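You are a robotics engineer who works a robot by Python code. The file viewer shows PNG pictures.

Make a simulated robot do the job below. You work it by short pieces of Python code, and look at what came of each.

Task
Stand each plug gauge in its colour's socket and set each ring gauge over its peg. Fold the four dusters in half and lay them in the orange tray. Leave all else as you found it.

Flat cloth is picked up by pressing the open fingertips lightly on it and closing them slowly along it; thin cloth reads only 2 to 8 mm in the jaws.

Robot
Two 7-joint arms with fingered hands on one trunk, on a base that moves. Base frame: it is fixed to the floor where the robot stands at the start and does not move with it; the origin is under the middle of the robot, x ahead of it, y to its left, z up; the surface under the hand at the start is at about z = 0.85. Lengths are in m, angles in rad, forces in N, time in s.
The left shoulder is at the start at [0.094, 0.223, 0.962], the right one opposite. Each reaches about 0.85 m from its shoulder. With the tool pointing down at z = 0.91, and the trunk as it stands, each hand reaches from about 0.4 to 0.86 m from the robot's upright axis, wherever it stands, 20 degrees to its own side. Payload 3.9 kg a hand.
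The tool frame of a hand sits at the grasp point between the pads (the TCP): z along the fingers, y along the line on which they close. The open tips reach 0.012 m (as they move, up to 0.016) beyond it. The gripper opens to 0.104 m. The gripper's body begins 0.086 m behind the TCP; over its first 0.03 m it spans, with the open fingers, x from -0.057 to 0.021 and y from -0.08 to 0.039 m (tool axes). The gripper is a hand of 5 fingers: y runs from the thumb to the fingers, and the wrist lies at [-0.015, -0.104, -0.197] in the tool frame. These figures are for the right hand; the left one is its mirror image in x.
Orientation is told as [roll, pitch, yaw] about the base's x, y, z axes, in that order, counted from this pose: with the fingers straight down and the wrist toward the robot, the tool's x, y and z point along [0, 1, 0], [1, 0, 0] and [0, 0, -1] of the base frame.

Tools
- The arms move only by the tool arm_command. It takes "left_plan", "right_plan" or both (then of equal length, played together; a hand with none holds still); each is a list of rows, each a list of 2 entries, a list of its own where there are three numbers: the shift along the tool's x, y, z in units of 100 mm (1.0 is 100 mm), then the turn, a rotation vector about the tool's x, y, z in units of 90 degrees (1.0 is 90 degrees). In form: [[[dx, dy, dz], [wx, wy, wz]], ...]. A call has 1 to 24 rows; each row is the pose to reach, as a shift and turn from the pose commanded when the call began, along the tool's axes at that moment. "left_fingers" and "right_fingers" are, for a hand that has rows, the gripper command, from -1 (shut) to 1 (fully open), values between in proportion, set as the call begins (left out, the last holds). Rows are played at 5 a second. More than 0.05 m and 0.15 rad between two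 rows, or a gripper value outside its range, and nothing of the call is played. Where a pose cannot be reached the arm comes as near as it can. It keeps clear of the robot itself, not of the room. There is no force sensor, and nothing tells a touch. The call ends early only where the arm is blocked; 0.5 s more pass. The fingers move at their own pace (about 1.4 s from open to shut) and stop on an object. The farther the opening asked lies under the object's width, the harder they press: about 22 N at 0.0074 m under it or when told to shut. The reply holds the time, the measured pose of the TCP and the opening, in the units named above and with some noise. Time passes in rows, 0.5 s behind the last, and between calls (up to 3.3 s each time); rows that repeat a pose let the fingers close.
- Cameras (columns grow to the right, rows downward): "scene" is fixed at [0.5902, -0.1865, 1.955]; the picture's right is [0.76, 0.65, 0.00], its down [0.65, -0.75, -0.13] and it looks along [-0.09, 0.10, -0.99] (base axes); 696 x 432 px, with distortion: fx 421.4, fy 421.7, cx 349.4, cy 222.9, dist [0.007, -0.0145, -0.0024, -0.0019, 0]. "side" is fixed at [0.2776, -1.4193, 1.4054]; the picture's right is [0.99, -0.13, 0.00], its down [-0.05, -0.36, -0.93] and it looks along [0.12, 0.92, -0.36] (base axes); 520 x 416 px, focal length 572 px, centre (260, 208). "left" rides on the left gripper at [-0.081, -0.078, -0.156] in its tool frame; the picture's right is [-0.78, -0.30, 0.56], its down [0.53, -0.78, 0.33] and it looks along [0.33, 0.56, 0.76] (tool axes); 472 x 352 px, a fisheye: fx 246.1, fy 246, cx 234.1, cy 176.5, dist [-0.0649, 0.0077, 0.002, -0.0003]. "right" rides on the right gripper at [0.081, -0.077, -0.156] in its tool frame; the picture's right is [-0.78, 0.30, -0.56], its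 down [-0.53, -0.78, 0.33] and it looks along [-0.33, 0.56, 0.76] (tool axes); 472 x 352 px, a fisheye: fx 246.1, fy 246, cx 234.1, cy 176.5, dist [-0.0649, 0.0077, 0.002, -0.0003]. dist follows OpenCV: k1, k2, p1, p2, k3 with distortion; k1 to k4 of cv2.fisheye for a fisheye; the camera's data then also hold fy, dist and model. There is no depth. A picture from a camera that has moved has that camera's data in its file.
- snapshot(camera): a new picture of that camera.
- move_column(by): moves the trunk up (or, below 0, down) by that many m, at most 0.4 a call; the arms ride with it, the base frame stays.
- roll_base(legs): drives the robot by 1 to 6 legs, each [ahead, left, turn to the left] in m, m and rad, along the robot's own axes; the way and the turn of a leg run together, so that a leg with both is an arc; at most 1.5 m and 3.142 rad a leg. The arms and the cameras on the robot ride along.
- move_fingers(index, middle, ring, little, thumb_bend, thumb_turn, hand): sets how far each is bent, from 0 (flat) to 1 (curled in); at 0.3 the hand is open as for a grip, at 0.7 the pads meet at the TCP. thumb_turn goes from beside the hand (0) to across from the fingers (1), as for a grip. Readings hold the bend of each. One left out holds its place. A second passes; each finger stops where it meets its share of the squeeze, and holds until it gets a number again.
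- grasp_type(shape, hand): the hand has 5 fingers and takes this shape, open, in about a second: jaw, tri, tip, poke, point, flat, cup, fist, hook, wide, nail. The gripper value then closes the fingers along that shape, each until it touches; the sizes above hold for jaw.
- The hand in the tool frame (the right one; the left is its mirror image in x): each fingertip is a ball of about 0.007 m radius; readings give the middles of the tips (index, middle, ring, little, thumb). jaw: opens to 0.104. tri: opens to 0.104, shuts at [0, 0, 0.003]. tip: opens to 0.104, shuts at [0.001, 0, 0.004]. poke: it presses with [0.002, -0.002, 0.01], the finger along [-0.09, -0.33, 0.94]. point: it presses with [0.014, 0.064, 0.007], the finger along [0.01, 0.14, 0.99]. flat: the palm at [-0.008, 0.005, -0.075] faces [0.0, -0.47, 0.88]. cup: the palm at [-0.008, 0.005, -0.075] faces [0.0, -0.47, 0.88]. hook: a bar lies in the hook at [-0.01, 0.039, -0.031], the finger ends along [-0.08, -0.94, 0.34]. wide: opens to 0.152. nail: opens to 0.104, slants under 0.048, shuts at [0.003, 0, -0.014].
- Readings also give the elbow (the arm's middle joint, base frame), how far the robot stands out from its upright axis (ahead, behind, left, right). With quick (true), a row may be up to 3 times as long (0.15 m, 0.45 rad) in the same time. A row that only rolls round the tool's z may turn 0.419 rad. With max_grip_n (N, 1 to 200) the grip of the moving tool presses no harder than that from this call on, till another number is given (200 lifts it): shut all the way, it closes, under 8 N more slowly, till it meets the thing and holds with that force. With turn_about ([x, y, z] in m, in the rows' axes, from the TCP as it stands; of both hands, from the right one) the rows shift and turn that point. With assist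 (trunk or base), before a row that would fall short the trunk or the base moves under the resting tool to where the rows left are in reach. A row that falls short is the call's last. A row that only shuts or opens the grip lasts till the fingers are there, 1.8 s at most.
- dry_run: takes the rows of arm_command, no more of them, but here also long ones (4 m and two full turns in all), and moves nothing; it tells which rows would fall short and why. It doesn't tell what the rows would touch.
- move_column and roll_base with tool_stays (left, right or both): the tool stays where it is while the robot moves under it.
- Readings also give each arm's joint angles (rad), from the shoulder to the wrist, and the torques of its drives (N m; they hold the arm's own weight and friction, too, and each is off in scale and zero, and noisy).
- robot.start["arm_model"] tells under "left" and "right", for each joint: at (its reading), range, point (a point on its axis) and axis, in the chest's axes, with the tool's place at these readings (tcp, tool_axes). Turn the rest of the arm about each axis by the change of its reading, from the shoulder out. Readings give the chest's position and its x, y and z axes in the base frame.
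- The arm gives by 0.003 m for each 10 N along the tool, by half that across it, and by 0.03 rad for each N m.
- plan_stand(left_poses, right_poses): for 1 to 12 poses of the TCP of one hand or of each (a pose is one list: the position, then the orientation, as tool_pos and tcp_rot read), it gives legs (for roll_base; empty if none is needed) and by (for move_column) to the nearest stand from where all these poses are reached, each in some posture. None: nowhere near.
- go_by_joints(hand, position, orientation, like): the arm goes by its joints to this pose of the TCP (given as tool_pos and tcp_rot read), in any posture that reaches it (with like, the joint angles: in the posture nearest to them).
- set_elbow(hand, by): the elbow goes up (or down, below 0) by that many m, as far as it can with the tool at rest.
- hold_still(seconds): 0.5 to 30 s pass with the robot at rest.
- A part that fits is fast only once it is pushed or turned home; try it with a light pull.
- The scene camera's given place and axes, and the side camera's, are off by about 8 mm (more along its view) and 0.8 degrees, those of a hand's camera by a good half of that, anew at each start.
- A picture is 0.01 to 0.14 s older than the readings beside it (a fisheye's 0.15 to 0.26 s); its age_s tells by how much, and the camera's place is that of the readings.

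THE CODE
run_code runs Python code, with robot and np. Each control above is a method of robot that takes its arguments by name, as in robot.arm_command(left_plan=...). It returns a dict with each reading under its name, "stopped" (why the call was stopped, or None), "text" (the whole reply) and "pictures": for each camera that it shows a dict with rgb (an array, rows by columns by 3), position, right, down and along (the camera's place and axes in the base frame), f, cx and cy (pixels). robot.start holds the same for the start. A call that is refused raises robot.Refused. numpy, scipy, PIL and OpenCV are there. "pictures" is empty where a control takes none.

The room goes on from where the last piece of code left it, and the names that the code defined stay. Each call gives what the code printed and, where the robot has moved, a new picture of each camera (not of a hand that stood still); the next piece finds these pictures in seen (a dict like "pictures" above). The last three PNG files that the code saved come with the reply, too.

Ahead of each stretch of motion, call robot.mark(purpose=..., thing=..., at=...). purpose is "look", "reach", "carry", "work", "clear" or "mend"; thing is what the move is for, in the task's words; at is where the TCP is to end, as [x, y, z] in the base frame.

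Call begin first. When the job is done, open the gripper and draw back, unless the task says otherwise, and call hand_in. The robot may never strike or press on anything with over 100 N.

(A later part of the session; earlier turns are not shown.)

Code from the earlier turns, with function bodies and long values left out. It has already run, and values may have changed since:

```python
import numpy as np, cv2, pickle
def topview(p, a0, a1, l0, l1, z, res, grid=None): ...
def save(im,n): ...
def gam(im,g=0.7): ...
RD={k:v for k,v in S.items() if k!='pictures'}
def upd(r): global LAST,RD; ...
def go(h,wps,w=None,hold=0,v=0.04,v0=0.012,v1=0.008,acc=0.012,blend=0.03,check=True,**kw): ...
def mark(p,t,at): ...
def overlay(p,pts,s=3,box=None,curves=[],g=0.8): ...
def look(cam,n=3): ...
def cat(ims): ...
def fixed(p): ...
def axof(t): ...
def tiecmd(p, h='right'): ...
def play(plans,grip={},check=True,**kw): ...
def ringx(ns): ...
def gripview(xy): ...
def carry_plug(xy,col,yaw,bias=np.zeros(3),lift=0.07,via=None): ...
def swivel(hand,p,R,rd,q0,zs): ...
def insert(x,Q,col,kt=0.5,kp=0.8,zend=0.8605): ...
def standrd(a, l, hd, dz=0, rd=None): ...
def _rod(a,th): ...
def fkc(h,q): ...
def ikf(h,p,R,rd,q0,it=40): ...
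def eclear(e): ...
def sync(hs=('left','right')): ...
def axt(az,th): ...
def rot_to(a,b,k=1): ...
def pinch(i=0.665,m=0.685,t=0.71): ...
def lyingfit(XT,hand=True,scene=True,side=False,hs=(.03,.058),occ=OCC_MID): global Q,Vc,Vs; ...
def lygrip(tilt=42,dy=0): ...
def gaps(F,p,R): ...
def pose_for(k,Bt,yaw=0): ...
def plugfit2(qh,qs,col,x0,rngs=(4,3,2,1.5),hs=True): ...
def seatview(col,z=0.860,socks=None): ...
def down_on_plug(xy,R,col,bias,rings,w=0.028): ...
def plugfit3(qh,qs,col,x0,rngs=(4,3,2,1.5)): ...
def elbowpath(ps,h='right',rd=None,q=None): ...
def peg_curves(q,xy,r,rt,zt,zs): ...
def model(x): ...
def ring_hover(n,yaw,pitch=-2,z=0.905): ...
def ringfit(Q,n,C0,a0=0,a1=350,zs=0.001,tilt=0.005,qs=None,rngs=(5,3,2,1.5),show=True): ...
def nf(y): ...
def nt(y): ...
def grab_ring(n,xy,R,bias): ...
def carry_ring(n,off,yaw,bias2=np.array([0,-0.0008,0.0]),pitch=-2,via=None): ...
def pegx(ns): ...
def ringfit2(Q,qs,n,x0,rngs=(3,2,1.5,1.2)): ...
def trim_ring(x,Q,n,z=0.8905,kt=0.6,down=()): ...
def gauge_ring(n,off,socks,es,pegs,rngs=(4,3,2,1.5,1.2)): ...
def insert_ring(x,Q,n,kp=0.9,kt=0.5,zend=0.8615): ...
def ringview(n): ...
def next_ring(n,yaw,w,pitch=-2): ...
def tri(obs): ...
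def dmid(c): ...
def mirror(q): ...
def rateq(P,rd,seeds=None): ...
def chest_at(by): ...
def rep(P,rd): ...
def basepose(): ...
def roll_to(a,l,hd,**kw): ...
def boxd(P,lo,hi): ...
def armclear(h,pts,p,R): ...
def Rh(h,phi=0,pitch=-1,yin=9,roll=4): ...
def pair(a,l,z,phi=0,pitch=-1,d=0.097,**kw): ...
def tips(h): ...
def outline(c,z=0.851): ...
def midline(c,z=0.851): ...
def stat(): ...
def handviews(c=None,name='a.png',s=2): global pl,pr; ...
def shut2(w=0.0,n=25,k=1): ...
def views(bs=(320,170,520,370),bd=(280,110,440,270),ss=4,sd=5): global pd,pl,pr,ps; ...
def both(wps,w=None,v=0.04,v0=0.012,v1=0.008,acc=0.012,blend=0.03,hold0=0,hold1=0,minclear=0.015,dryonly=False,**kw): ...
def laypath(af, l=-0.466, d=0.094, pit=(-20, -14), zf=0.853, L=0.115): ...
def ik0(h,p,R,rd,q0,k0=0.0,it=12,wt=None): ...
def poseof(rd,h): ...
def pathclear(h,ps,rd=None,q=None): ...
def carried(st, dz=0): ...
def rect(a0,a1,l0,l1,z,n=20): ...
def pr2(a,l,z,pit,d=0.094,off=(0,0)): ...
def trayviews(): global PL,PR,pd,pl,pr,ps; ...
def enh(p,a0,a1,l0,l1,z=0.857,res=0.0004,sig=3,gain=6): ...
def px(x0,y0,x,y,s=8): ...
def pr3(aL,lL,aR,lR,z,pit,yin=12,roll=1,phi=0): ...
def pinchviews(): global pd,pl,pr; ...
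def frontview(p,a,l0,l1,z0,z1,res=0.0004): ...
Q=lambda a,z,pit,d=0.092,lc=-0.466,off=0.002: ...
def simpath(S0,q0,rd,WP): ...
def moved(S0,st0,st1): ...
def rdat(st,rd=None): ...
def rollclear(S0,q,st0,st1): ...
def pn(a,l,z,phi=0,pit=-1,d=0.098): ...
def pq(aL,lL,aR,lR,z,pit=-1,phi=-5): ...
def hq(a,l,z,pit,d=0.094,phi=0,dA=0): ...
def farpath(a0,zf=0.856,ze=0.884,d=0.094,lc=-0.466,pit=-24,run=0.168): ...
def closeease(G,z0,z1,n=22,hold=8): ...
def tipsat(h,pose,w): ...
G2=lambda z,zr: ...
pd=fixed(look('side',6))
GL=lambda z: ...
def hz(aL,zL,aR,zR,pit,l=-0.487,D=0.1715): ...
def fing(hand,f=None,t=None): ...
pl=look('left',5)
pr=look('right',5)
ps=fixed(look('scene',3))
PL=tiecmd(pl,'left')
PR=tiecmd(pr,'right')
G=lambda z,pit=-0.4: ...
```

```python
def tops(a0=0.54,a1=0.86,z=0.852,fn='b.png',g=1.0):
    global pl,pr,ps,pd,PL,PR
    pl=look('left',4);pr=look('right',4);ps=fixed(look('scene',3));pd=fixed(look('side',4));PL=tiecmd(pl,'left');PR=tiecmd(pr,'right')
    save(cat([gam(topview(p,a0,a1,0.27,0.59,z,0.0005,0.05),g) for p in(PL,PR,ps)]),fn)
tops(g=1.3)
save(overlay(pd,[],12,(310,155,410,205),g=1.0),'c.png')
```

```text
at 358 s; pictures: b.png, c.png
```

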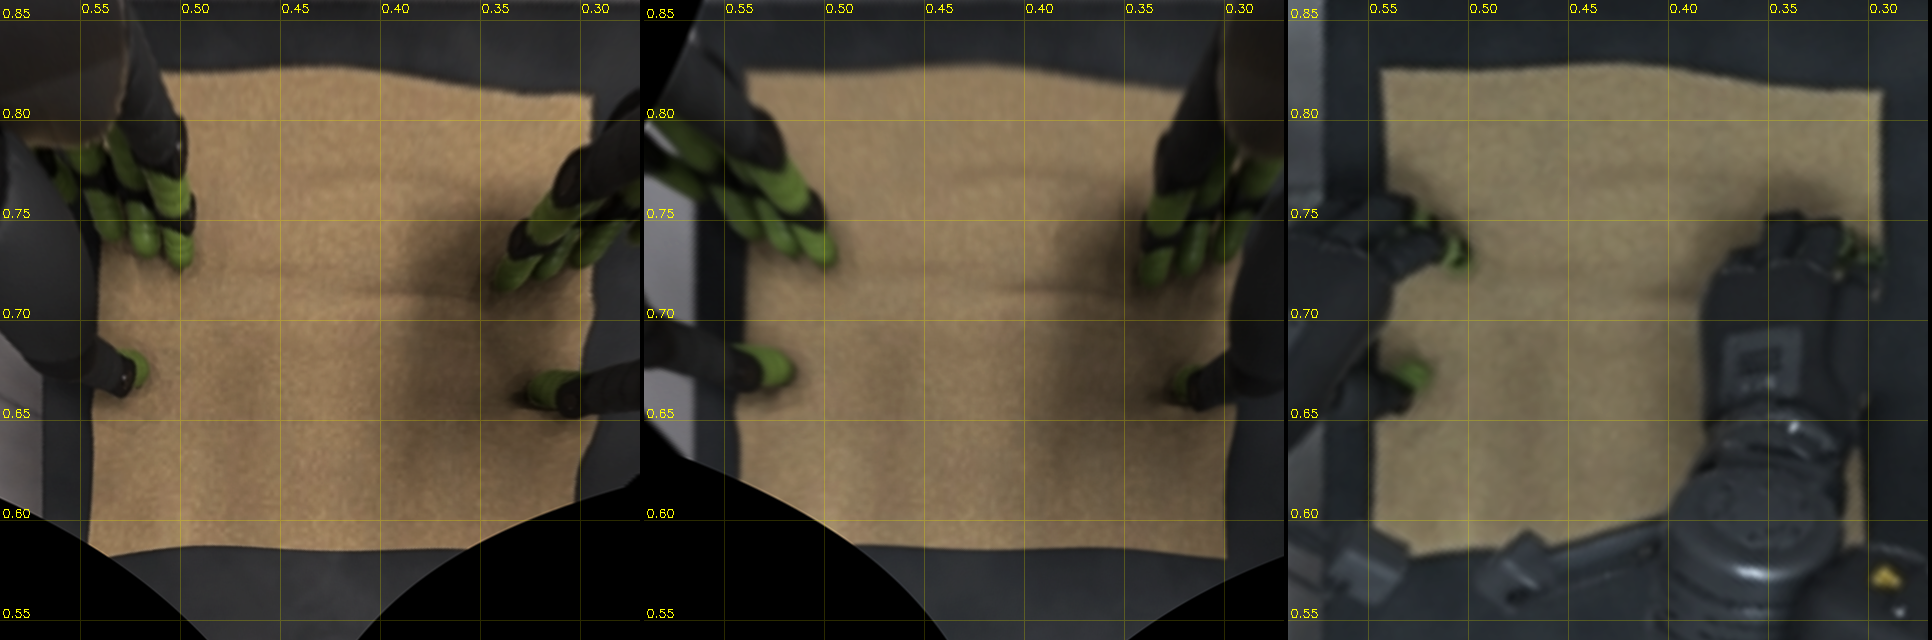

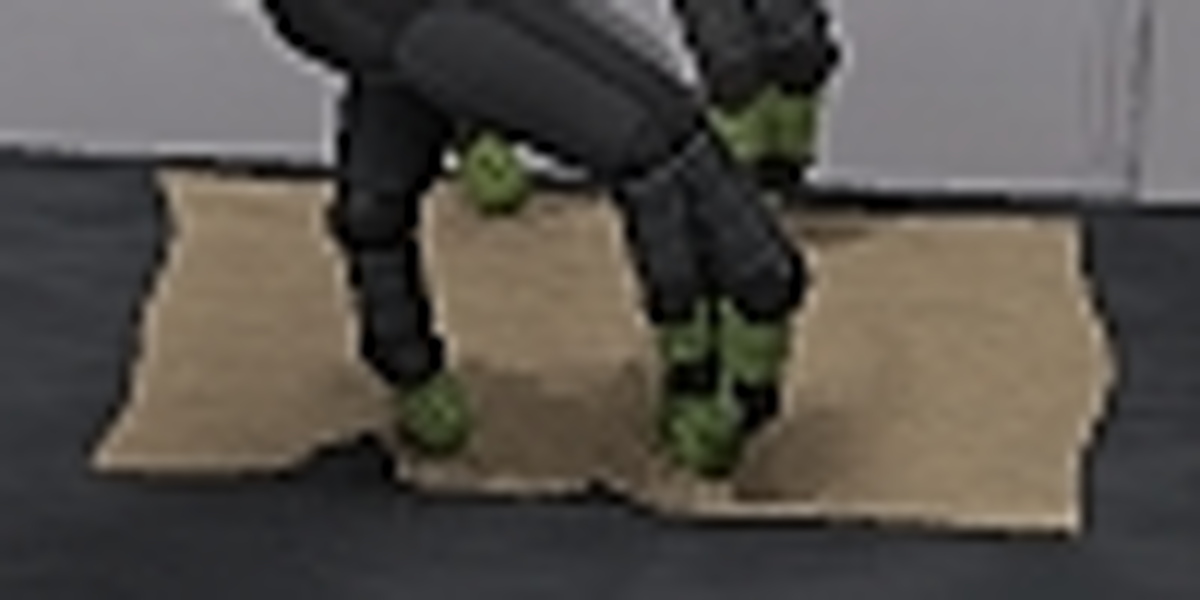

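```python
mark('work','tan duster',G(0.8585)['right'][0])
fing('right',0.67);fing('left',0.67)
r=robot.hold_still(seconds=0.6);upd(r)
stat();print(RD['left_bend'],RD['right_bend']);pinchviews()
```

```text
right None 359.4 [0.42, 0.42, 0.42, 0.42, 0.59, 1.0] [0.66, 0.47, 0.66, 0.58, 0.62, 1.0]
left None 361.0 [0.65, 0.48, 0.66, 0.51, 0.62, 1.0] [0.67, 0.52, 0.67, 0.67, 0.62, 1.0]
left meas [0.6942 0.5151 0.8659] cmd [0.691  0.516  0.8585] w 0.0155 tau [18.48, 2.96, -0.01, -1.09, -0.58, -0.79, -0.39] 
   tips y [ 0.0113  0.0285  0.0123 -0.0183] z [ 0.0038  0.0064 -0.0004  0.0023] tipz [0.8623 0.86   0.8664 0.8632] roterr [ 0.   -0.72 -0.3 ]
right meas [0.6831 0.325  0.8641] cmd [0.6815 0.324  0.8585] w 0.0145 tau [15.23, -0.71, 4.17, 0.42, 0.53, -0.62, -0.07] 
   tips y [ 0.0111  0.0189  0.0107 -0.0185] z [ 0.0035  0.005  -0.0008  0.0024] tipz [0.8609 0.8593 0.8648 0.8613] roterr [ 0.38 -0.64  0.17]
[0.67, 0.52, 0.67, 0.51, 0.62, 1.0] [0.68, 0.6, 0.67, 0.67, 0.62, 1.0]
at 363 s; pictures: scene, right, left, side, a.png, c.png
```

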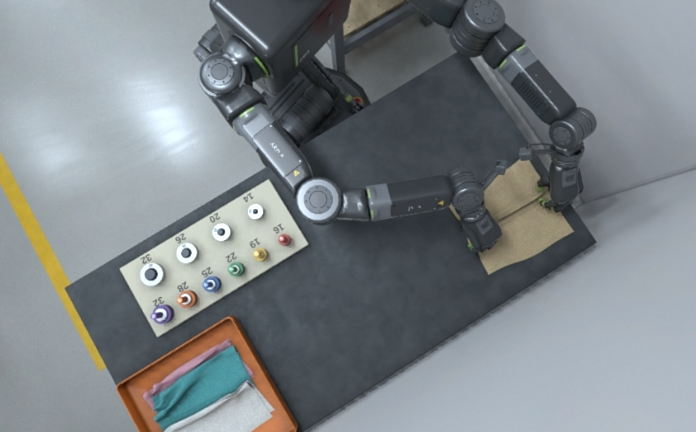

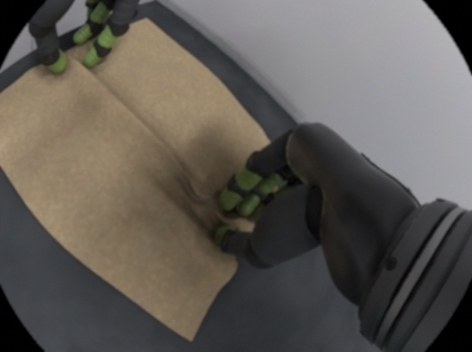

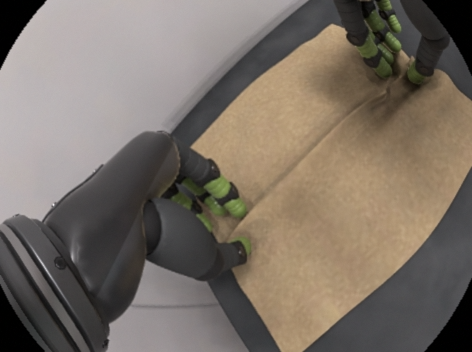

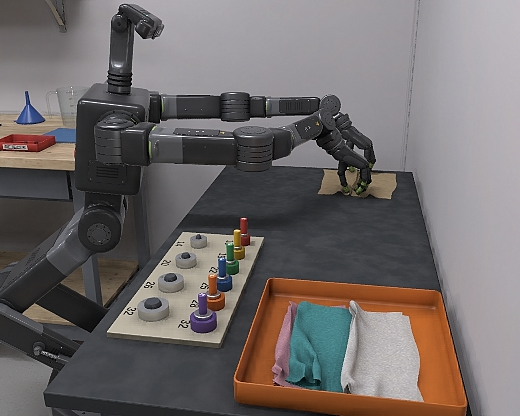

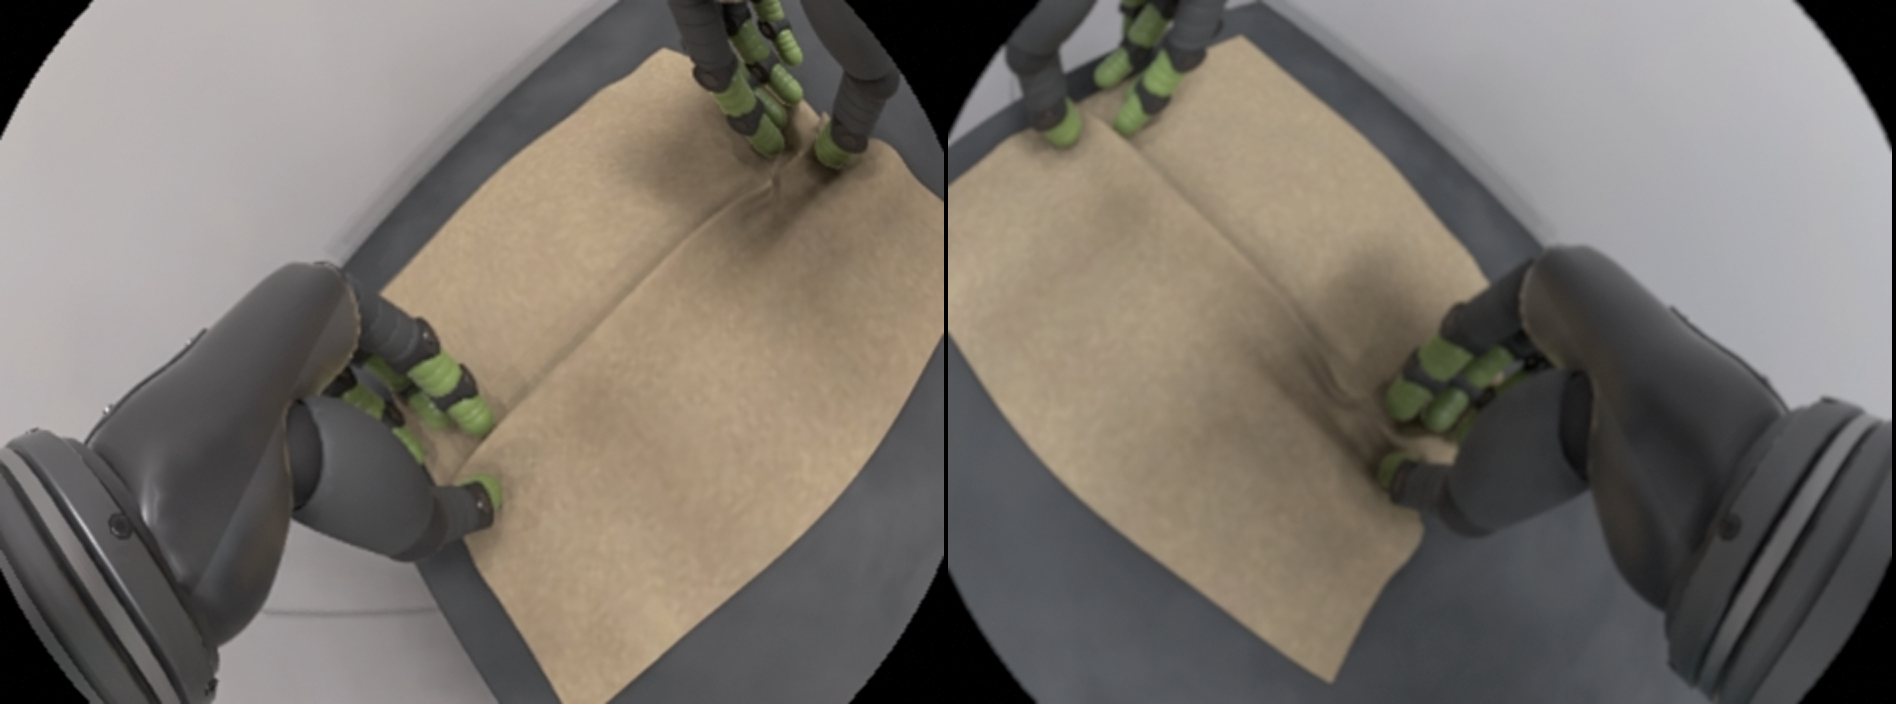

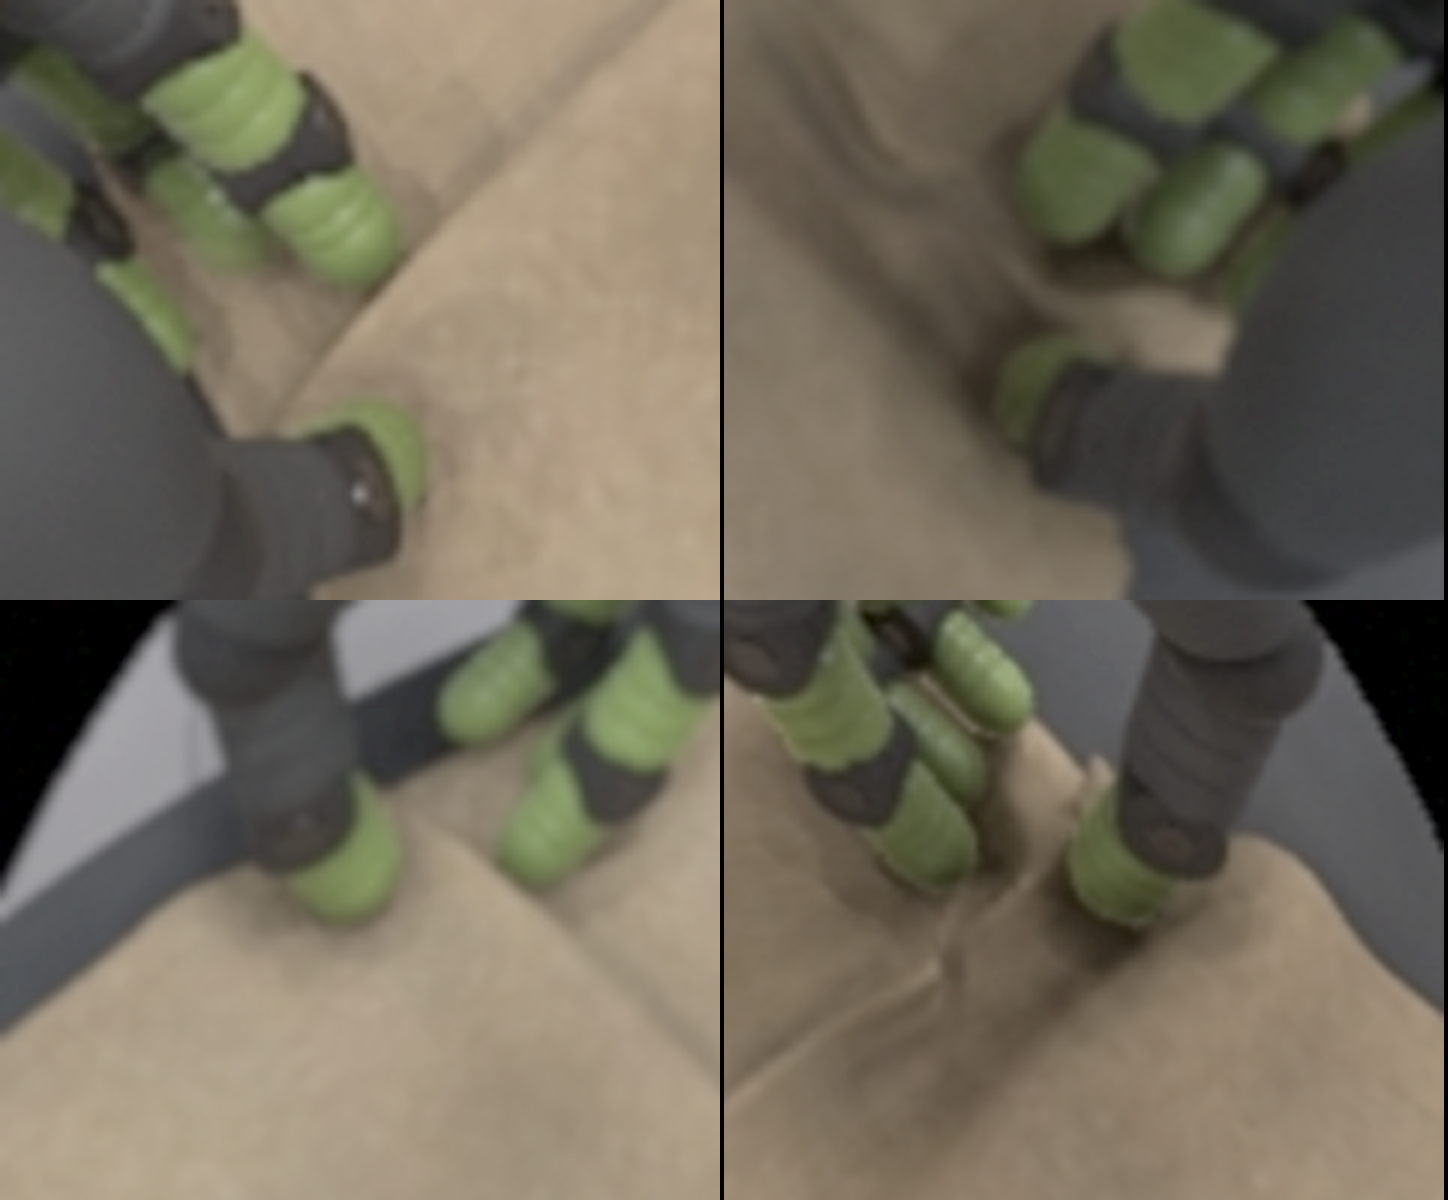

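```python
pinchviews();tops(g=1.3)
save(np.vstack([cat([overlay(pl,[],6,(180,170,300,270),g=1.2),overlay(pr,[],6,(170,170,290,270),g=0.9)]),cat([overlay(pr,[],6,(0,20,120,120),g=1.2),overlay(pl,[],6,(350,30,470,130),g=0.9)])]),'a.png')
save(overlay(pd,[],12,(310,155,410,205),g=1.0),'c.png')
```

```text
at 363 s; pictures: b.png, a.png, c.png
```

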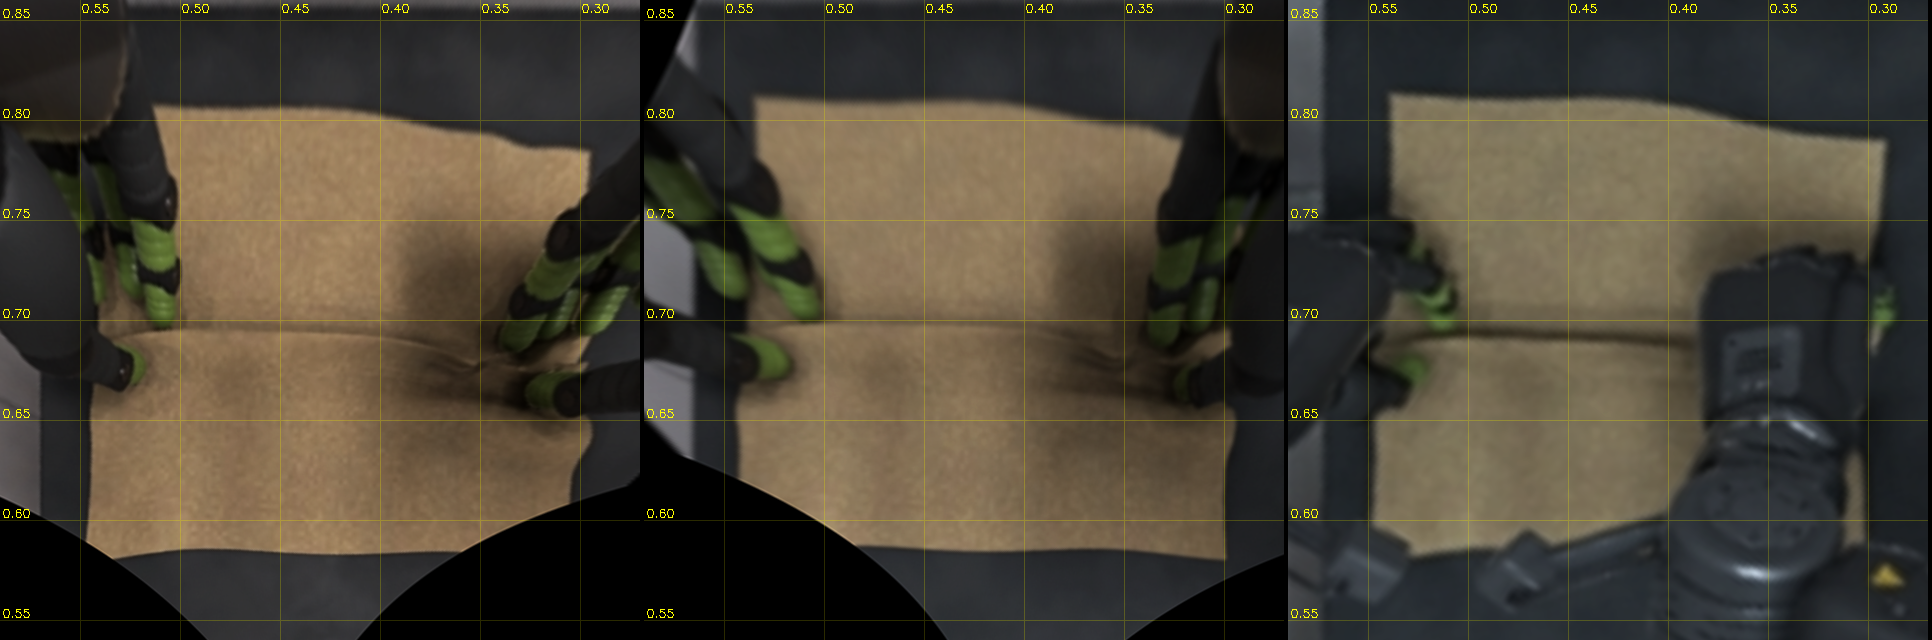

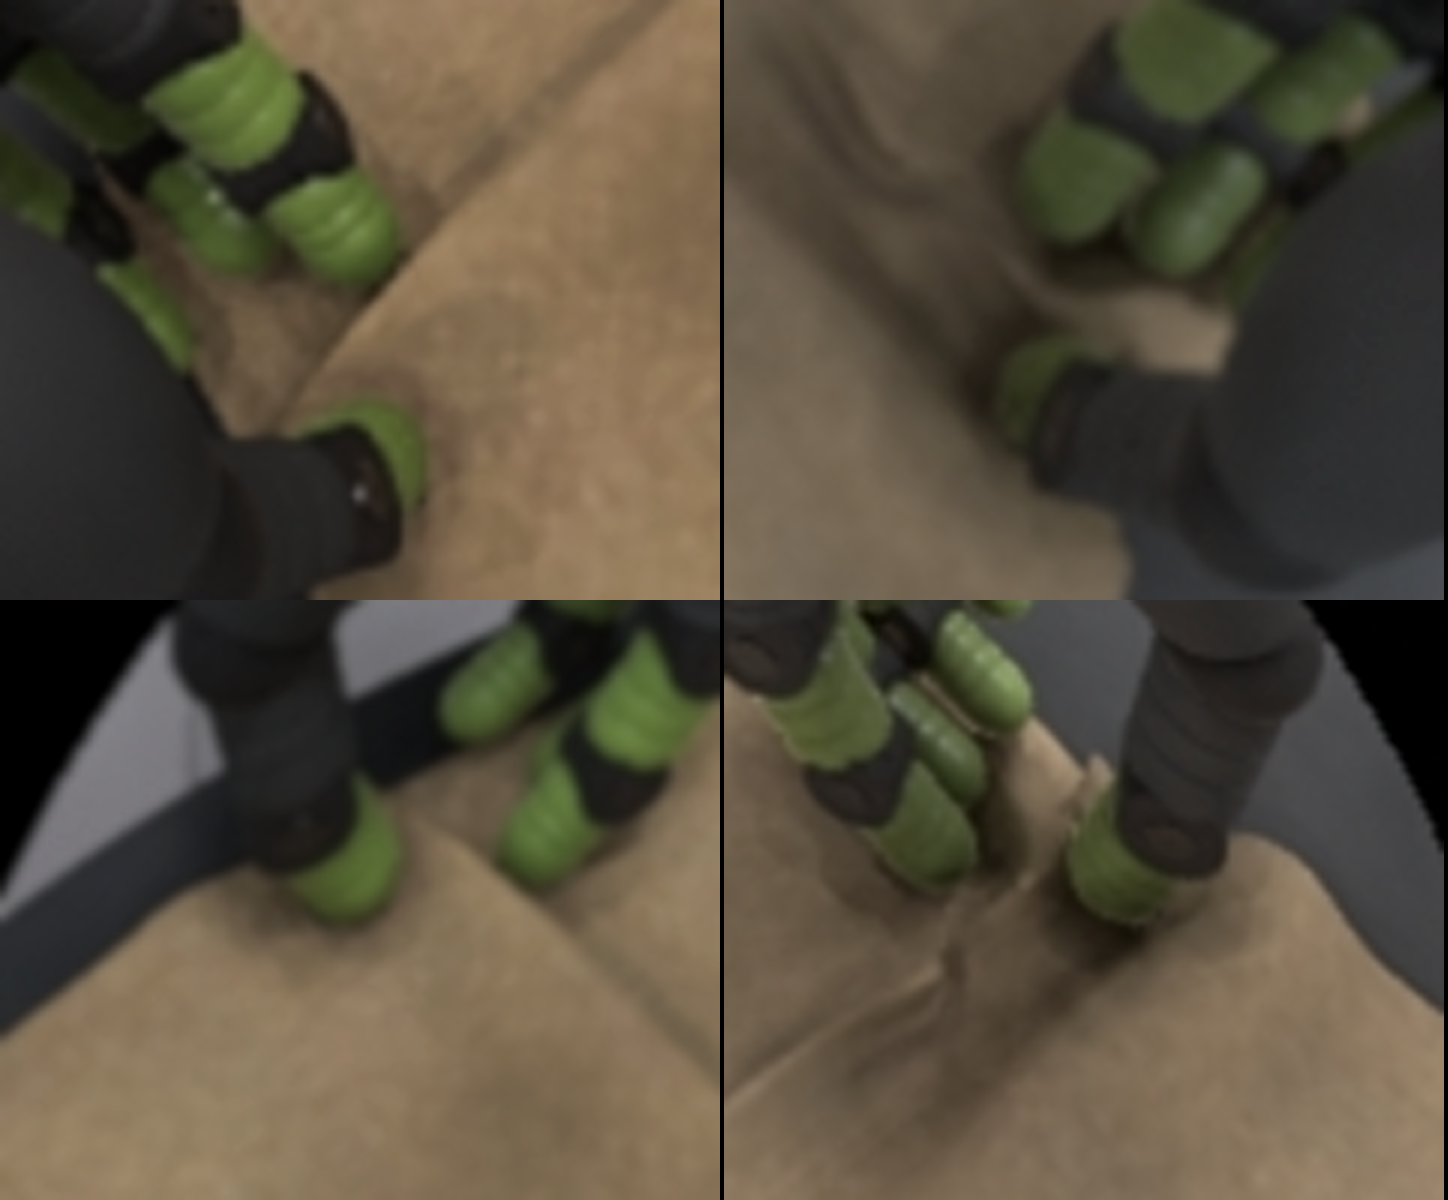

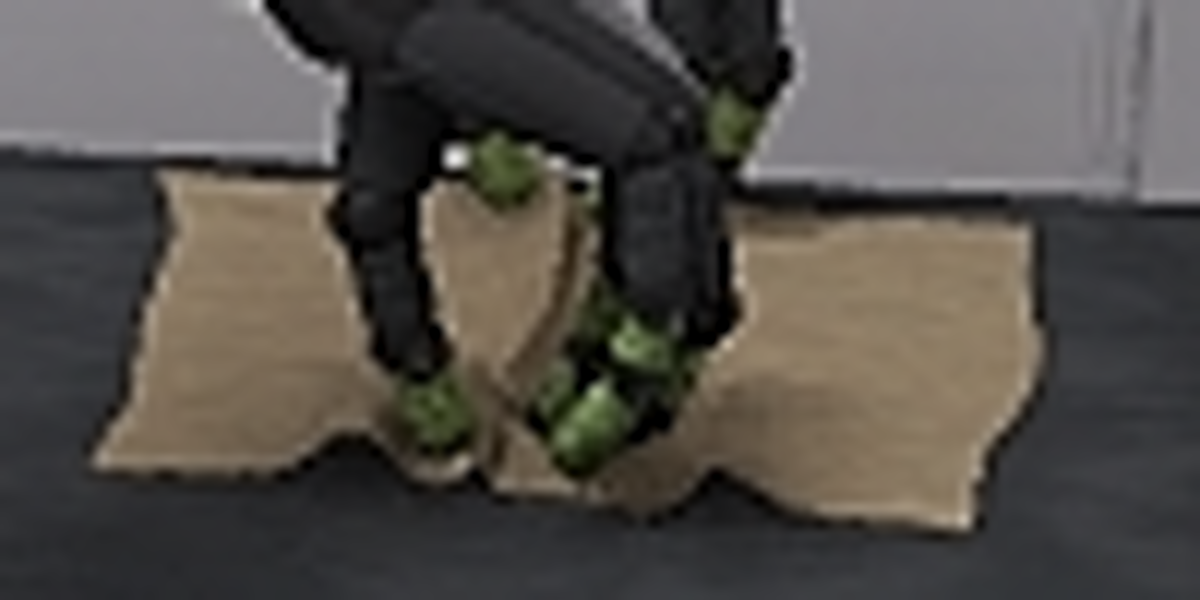

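```python
play({h:[G(z)[h] for z in(0.859,0.8595,0.8595,0.8595,0.8595)] for h in('left','right')},{})
stat();print(RD['left_bend'],RD['right_bend']);pinchviews();tops(g=1.3)
def zoomv():
    save(np.vstack([cat([overlay(pl,[],6,(180,170,300,270),g=1.2),overlay(pr,[],6,(170,170,290,270),g=0.9)]),cat([overlay(pr,[],6,(0,20,120,120),g=1.2),overlay(pl,[],6,(350,30,470,130),g=0.9)])]),'a.png')
    save(overlay(pd,[],12,(310,155,410,205),g=1.0),'c.png')
zoomv()
```

```text
left n 5 pos [0.8171 0.2837 0.8631] err mm [ 2.9 -0.6  3.6] rot err [ 0.22 -0.22  0.1 ] w 0.0154 elbow [0.291 0.511 1.057]
right n 5 pos [0.7482 0.1043 0.8624] err mm [0.8 0.2 2.9] rot err [ 0.19 -0.21  0.05] w 0.0137 elbow [0.441 0.019 1.058]
left meas [0.694  0.5163 0.8631] cmd [0.691  0.516  0.8595] w 0.0154 tau [21.68, 1.26, 1.18, 0.27, 0.12, 0.26, -0.26] 
   tips y [ 0.0113  0.0117  0.0123 -0.0183] z [ 0.0038  0.0042 -0.0004  0.0023] tipz [0.8594 0.859  0.8635 0.8606] roterr [ 0.28 -0.14  0.1 ]
right meas [0.6822 0.3245 0.8624] cmd [0.6815 0.324  0.8595] w 0.0137 tau [17.68, -0.07, 5.02, 0.08, -0.3, -0.08, -0.1] 
   tips y [ 0.0111  0.0119  0.0107 -0.0168] z [ 0.0035  0.004  -0.0008  0.0018] tipz [0.8591 0.8584 0.863  0.8604] roterr [ 0.24 -0.15  0.05]
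[0.67, 0.66, 0.67, 0.51, 0.62, 1.0] [0.67, 0.67, 0.67, 0.67, 0.62, 1.0]
at 364 s; pictures: scene, side, b.png, a.png, c.png
```

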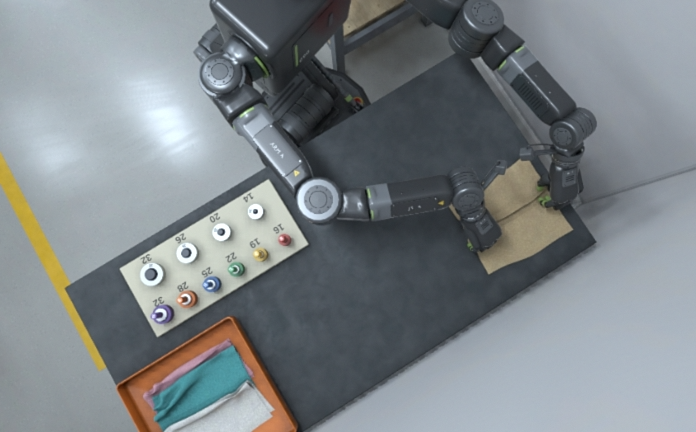

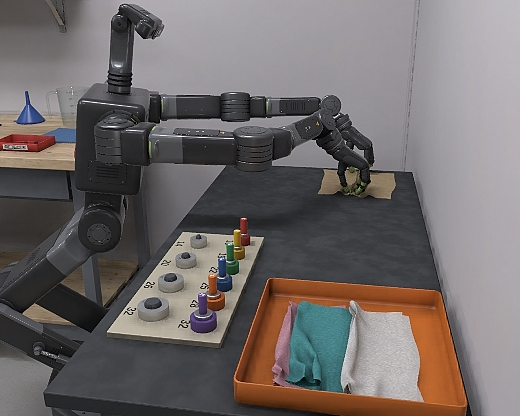

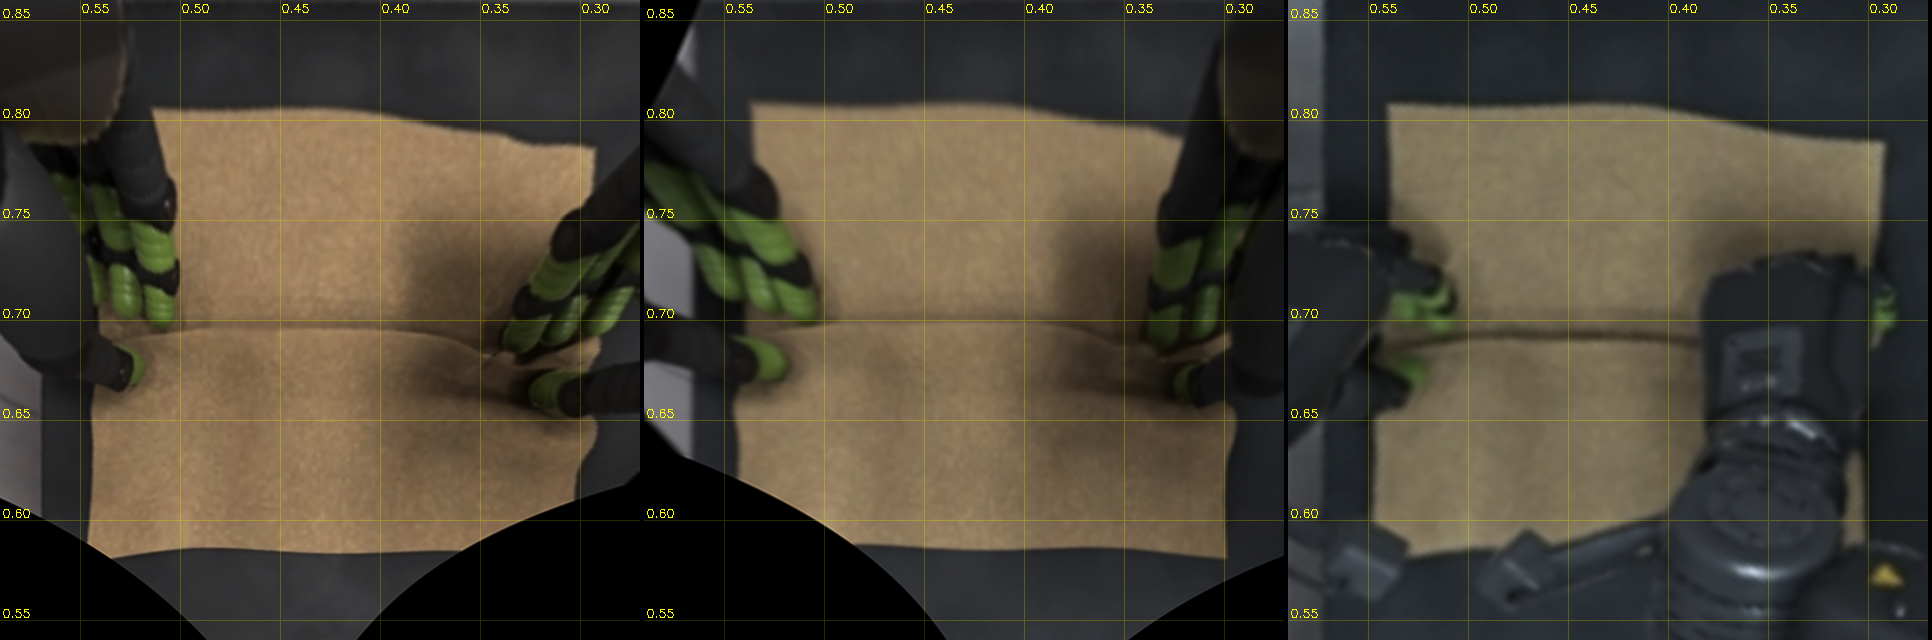

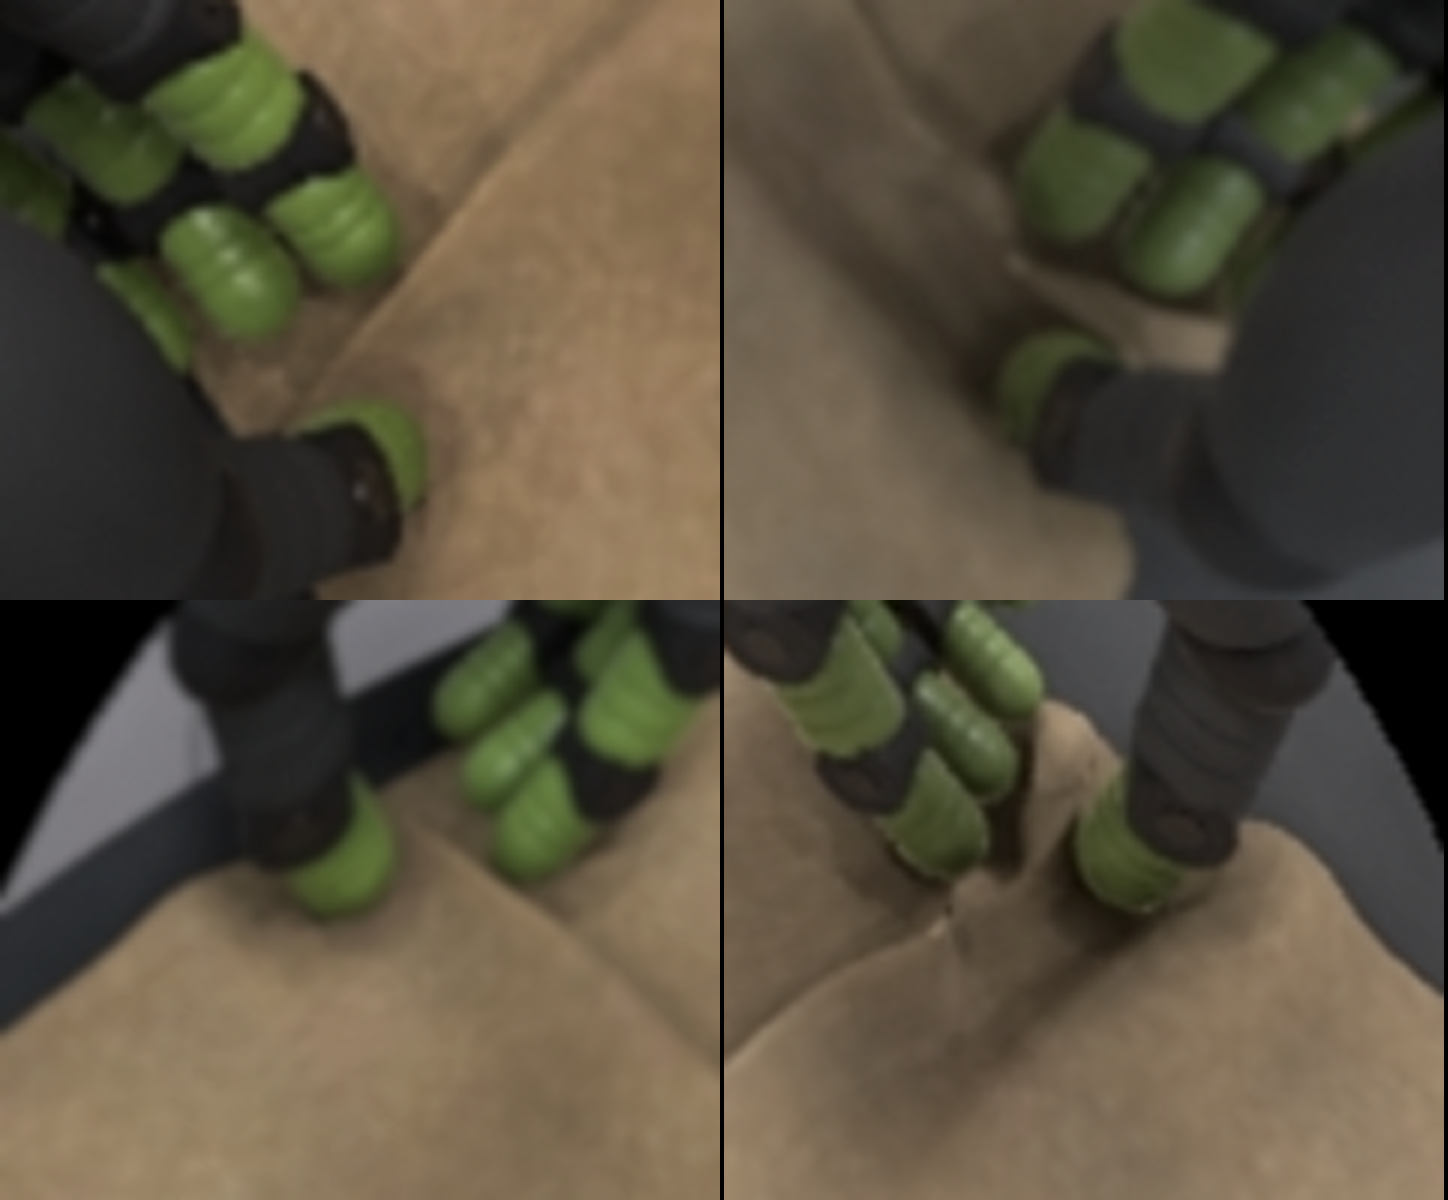

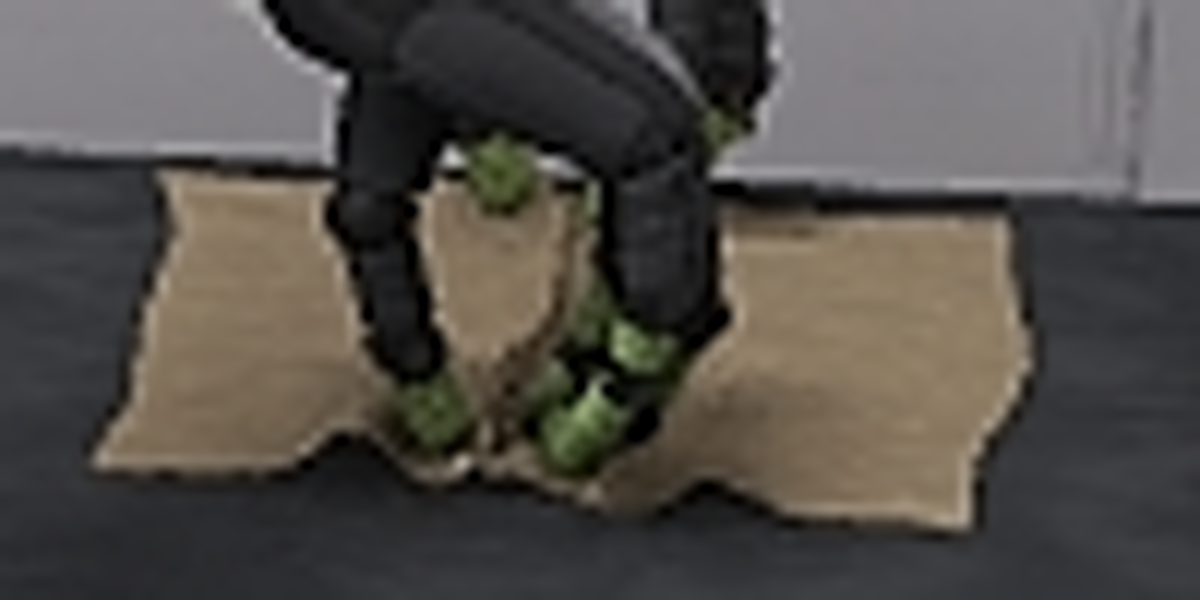

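```python
play({'right':[G(0.860)['right']]*6},{'right':0.0},max_grip_n=16)
stat();pinchviews();zoomv()
```

```text
right n 6 pos [0.7474 0.105  0.8623] err mm [0.  0.9 2.3] rot err [0.27 0.01 0.11] w 0.0 elbow [0.442 0.018 1.057]
left meas [0.6934 0.5164 0.863 ] cmd [0.691  0.516  0.8595] w 0.0153 tau [21.69, 1.52, 0.69, 0.96, 0.12, 0.25, -0.16] 
   tips y [ 0.0113  0.0117  0.0123 -0.0183] z [ 0.0038  0.0042 -0.0004  0.0023] tipz [0.8593 0.8588 0.8634 0.8605] roterr [ 0.16 -0.11  0.1 ]
right meas [0.6812 0.3249 0.8623] cmd [0.6815 0.324  0.86  ] w 0.0 tau [17.84, 1.19, 4.47, -0.69, -0.73, -0.18, -0.06] 
   tips y [ 0.0018  0.0026  0.     -0.0115] z [0.0038 0.004  0.0003 0.0036] tipz [0.8585 0.8582 0.8617 0.8586] roterr [0.26 0.09 0.11]
at 365 s; pictures: scene, right, side, a.png, c.png
```

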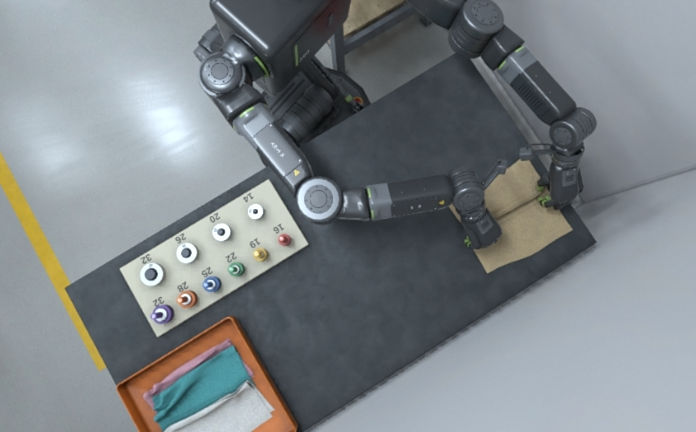

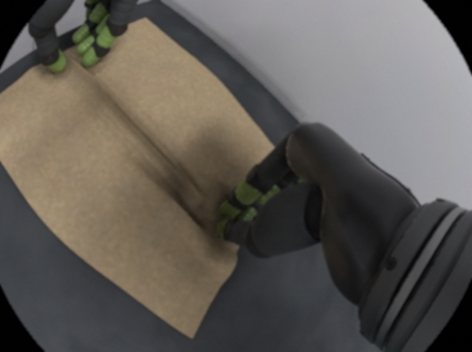

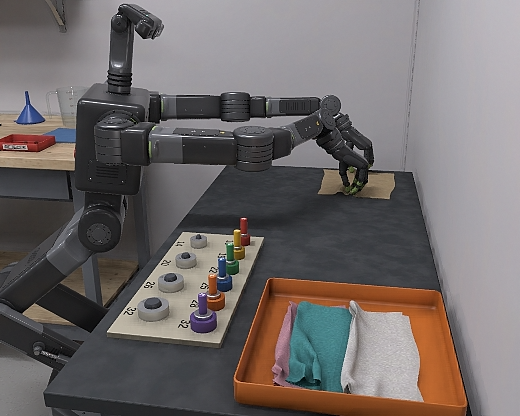

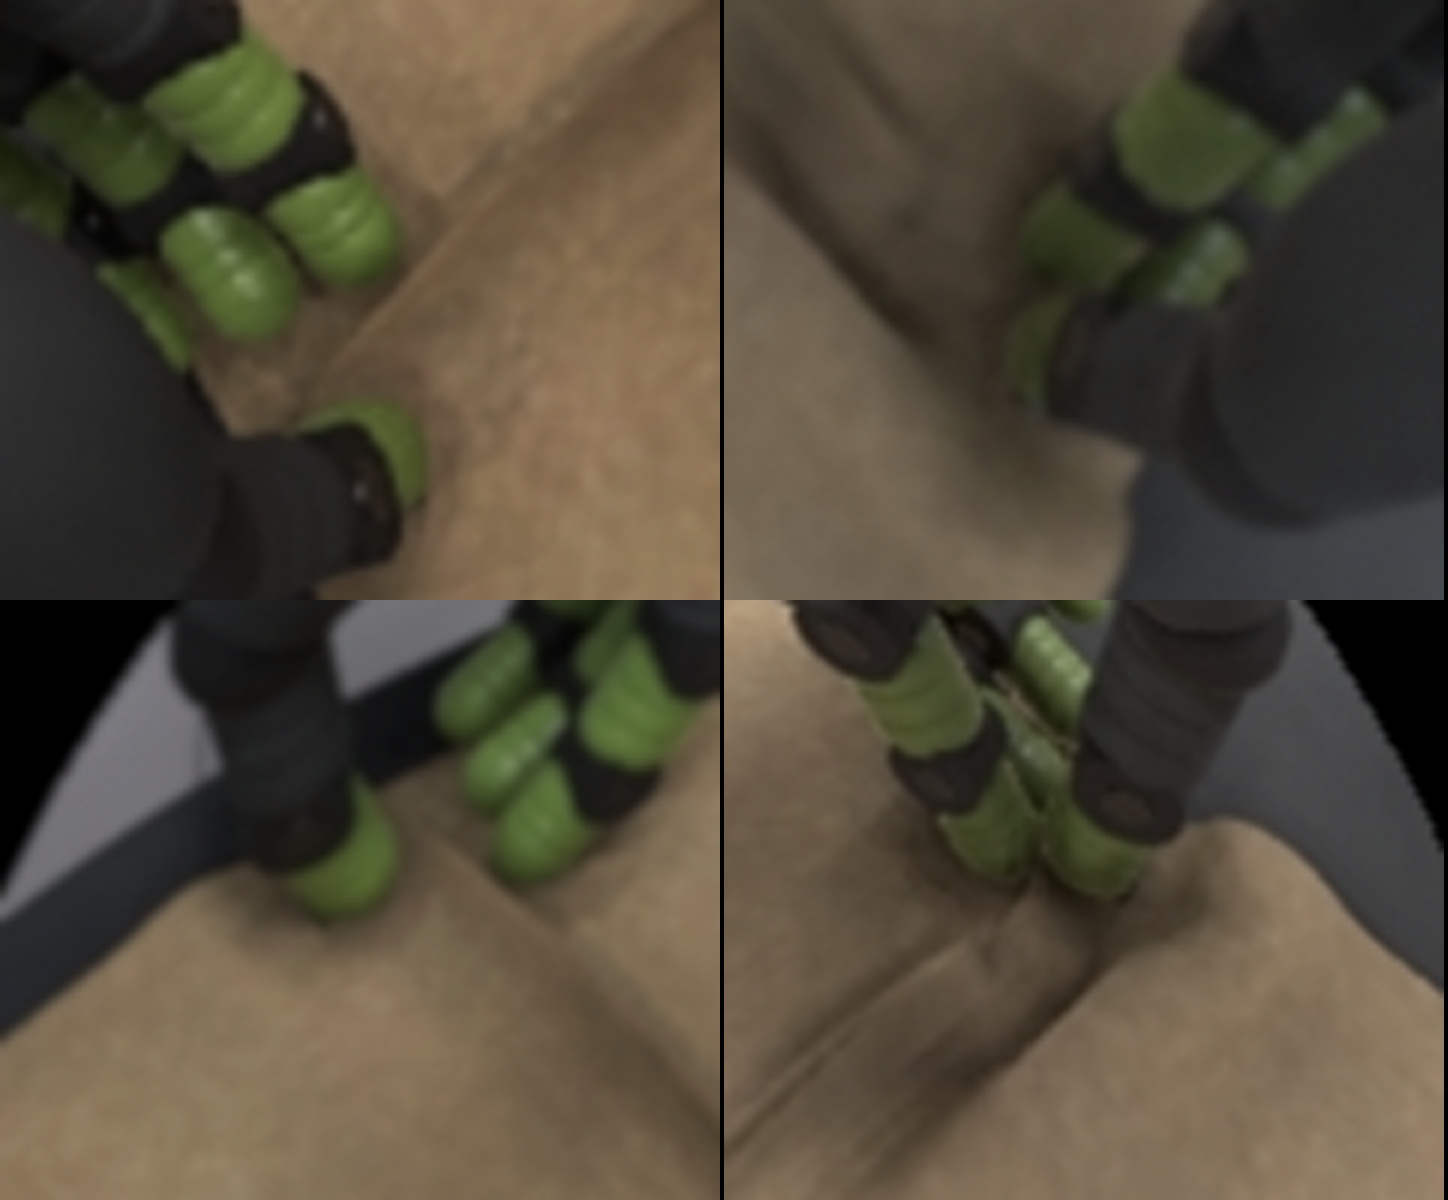

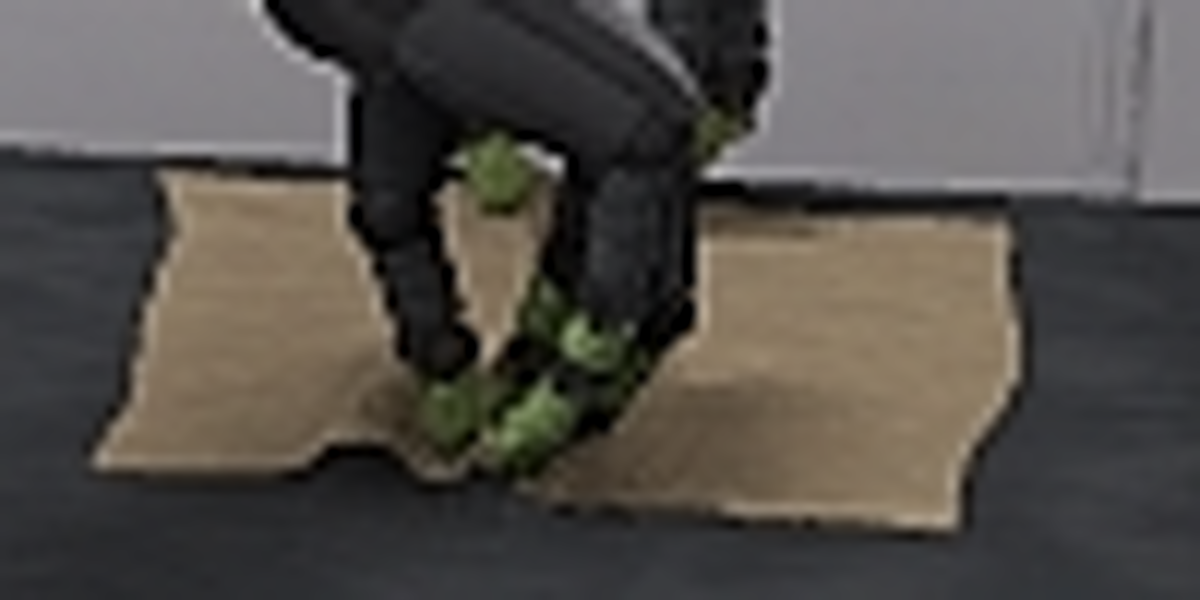

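```python
GR=lambda z,l=0.324,a=0.6815:pq(0.691,0.516,a,l,z,-0.4,-2.8)['right']
go('right',[GR(0.875,0.325),GR(0.900,0.329)],v=0.009,v0=0.004,v1=0.005,blend=0.01)
stat();pinchviews();tops(g=1.3);zoomv()
```

```text
right n 6 pos [0.7497 0.1092 0.9016] err mm [0.8 0.4 1.6] rot err [ 0.09 -0.08 -0.01] w 0.0 elbow [0.441 0.026 1.072]
left meas [0.6938 0.5163 0.8629] cmd [0.691  0.516  0.8595] w 0.0154 tau [21.37, 1.3, 0.99, 0.84, 0.15, 0.38, -0.24] 
   tips y [ 0.0113  0.0117  0.0123 -0.0183] z [ 0.0038  0.0042 -0.0004  0.0023] tipz [0.8592 0.8587 0.8633 0.8605] roterr [ 0.12 -0.04  0.04]
right meas [0.6822 0.3296 0.9016] cmd [0.6815 0.329  0.9   ] w 0.0 tau [20.7, 0.9, 5.8, 0.0, -0.61, 0.22, 0.04] 
   tips y [ 0.0018  0.0026  0.     -0.0109] z [0.0038 0.004  0.0003 0.0028] tipz [0.8978 0.8975 0.9011 0.8987] roterr [ 0.11 -0.05 -0.01]
at 367 s; pictures: scene, right, side, b.png, a.png, c.png
```

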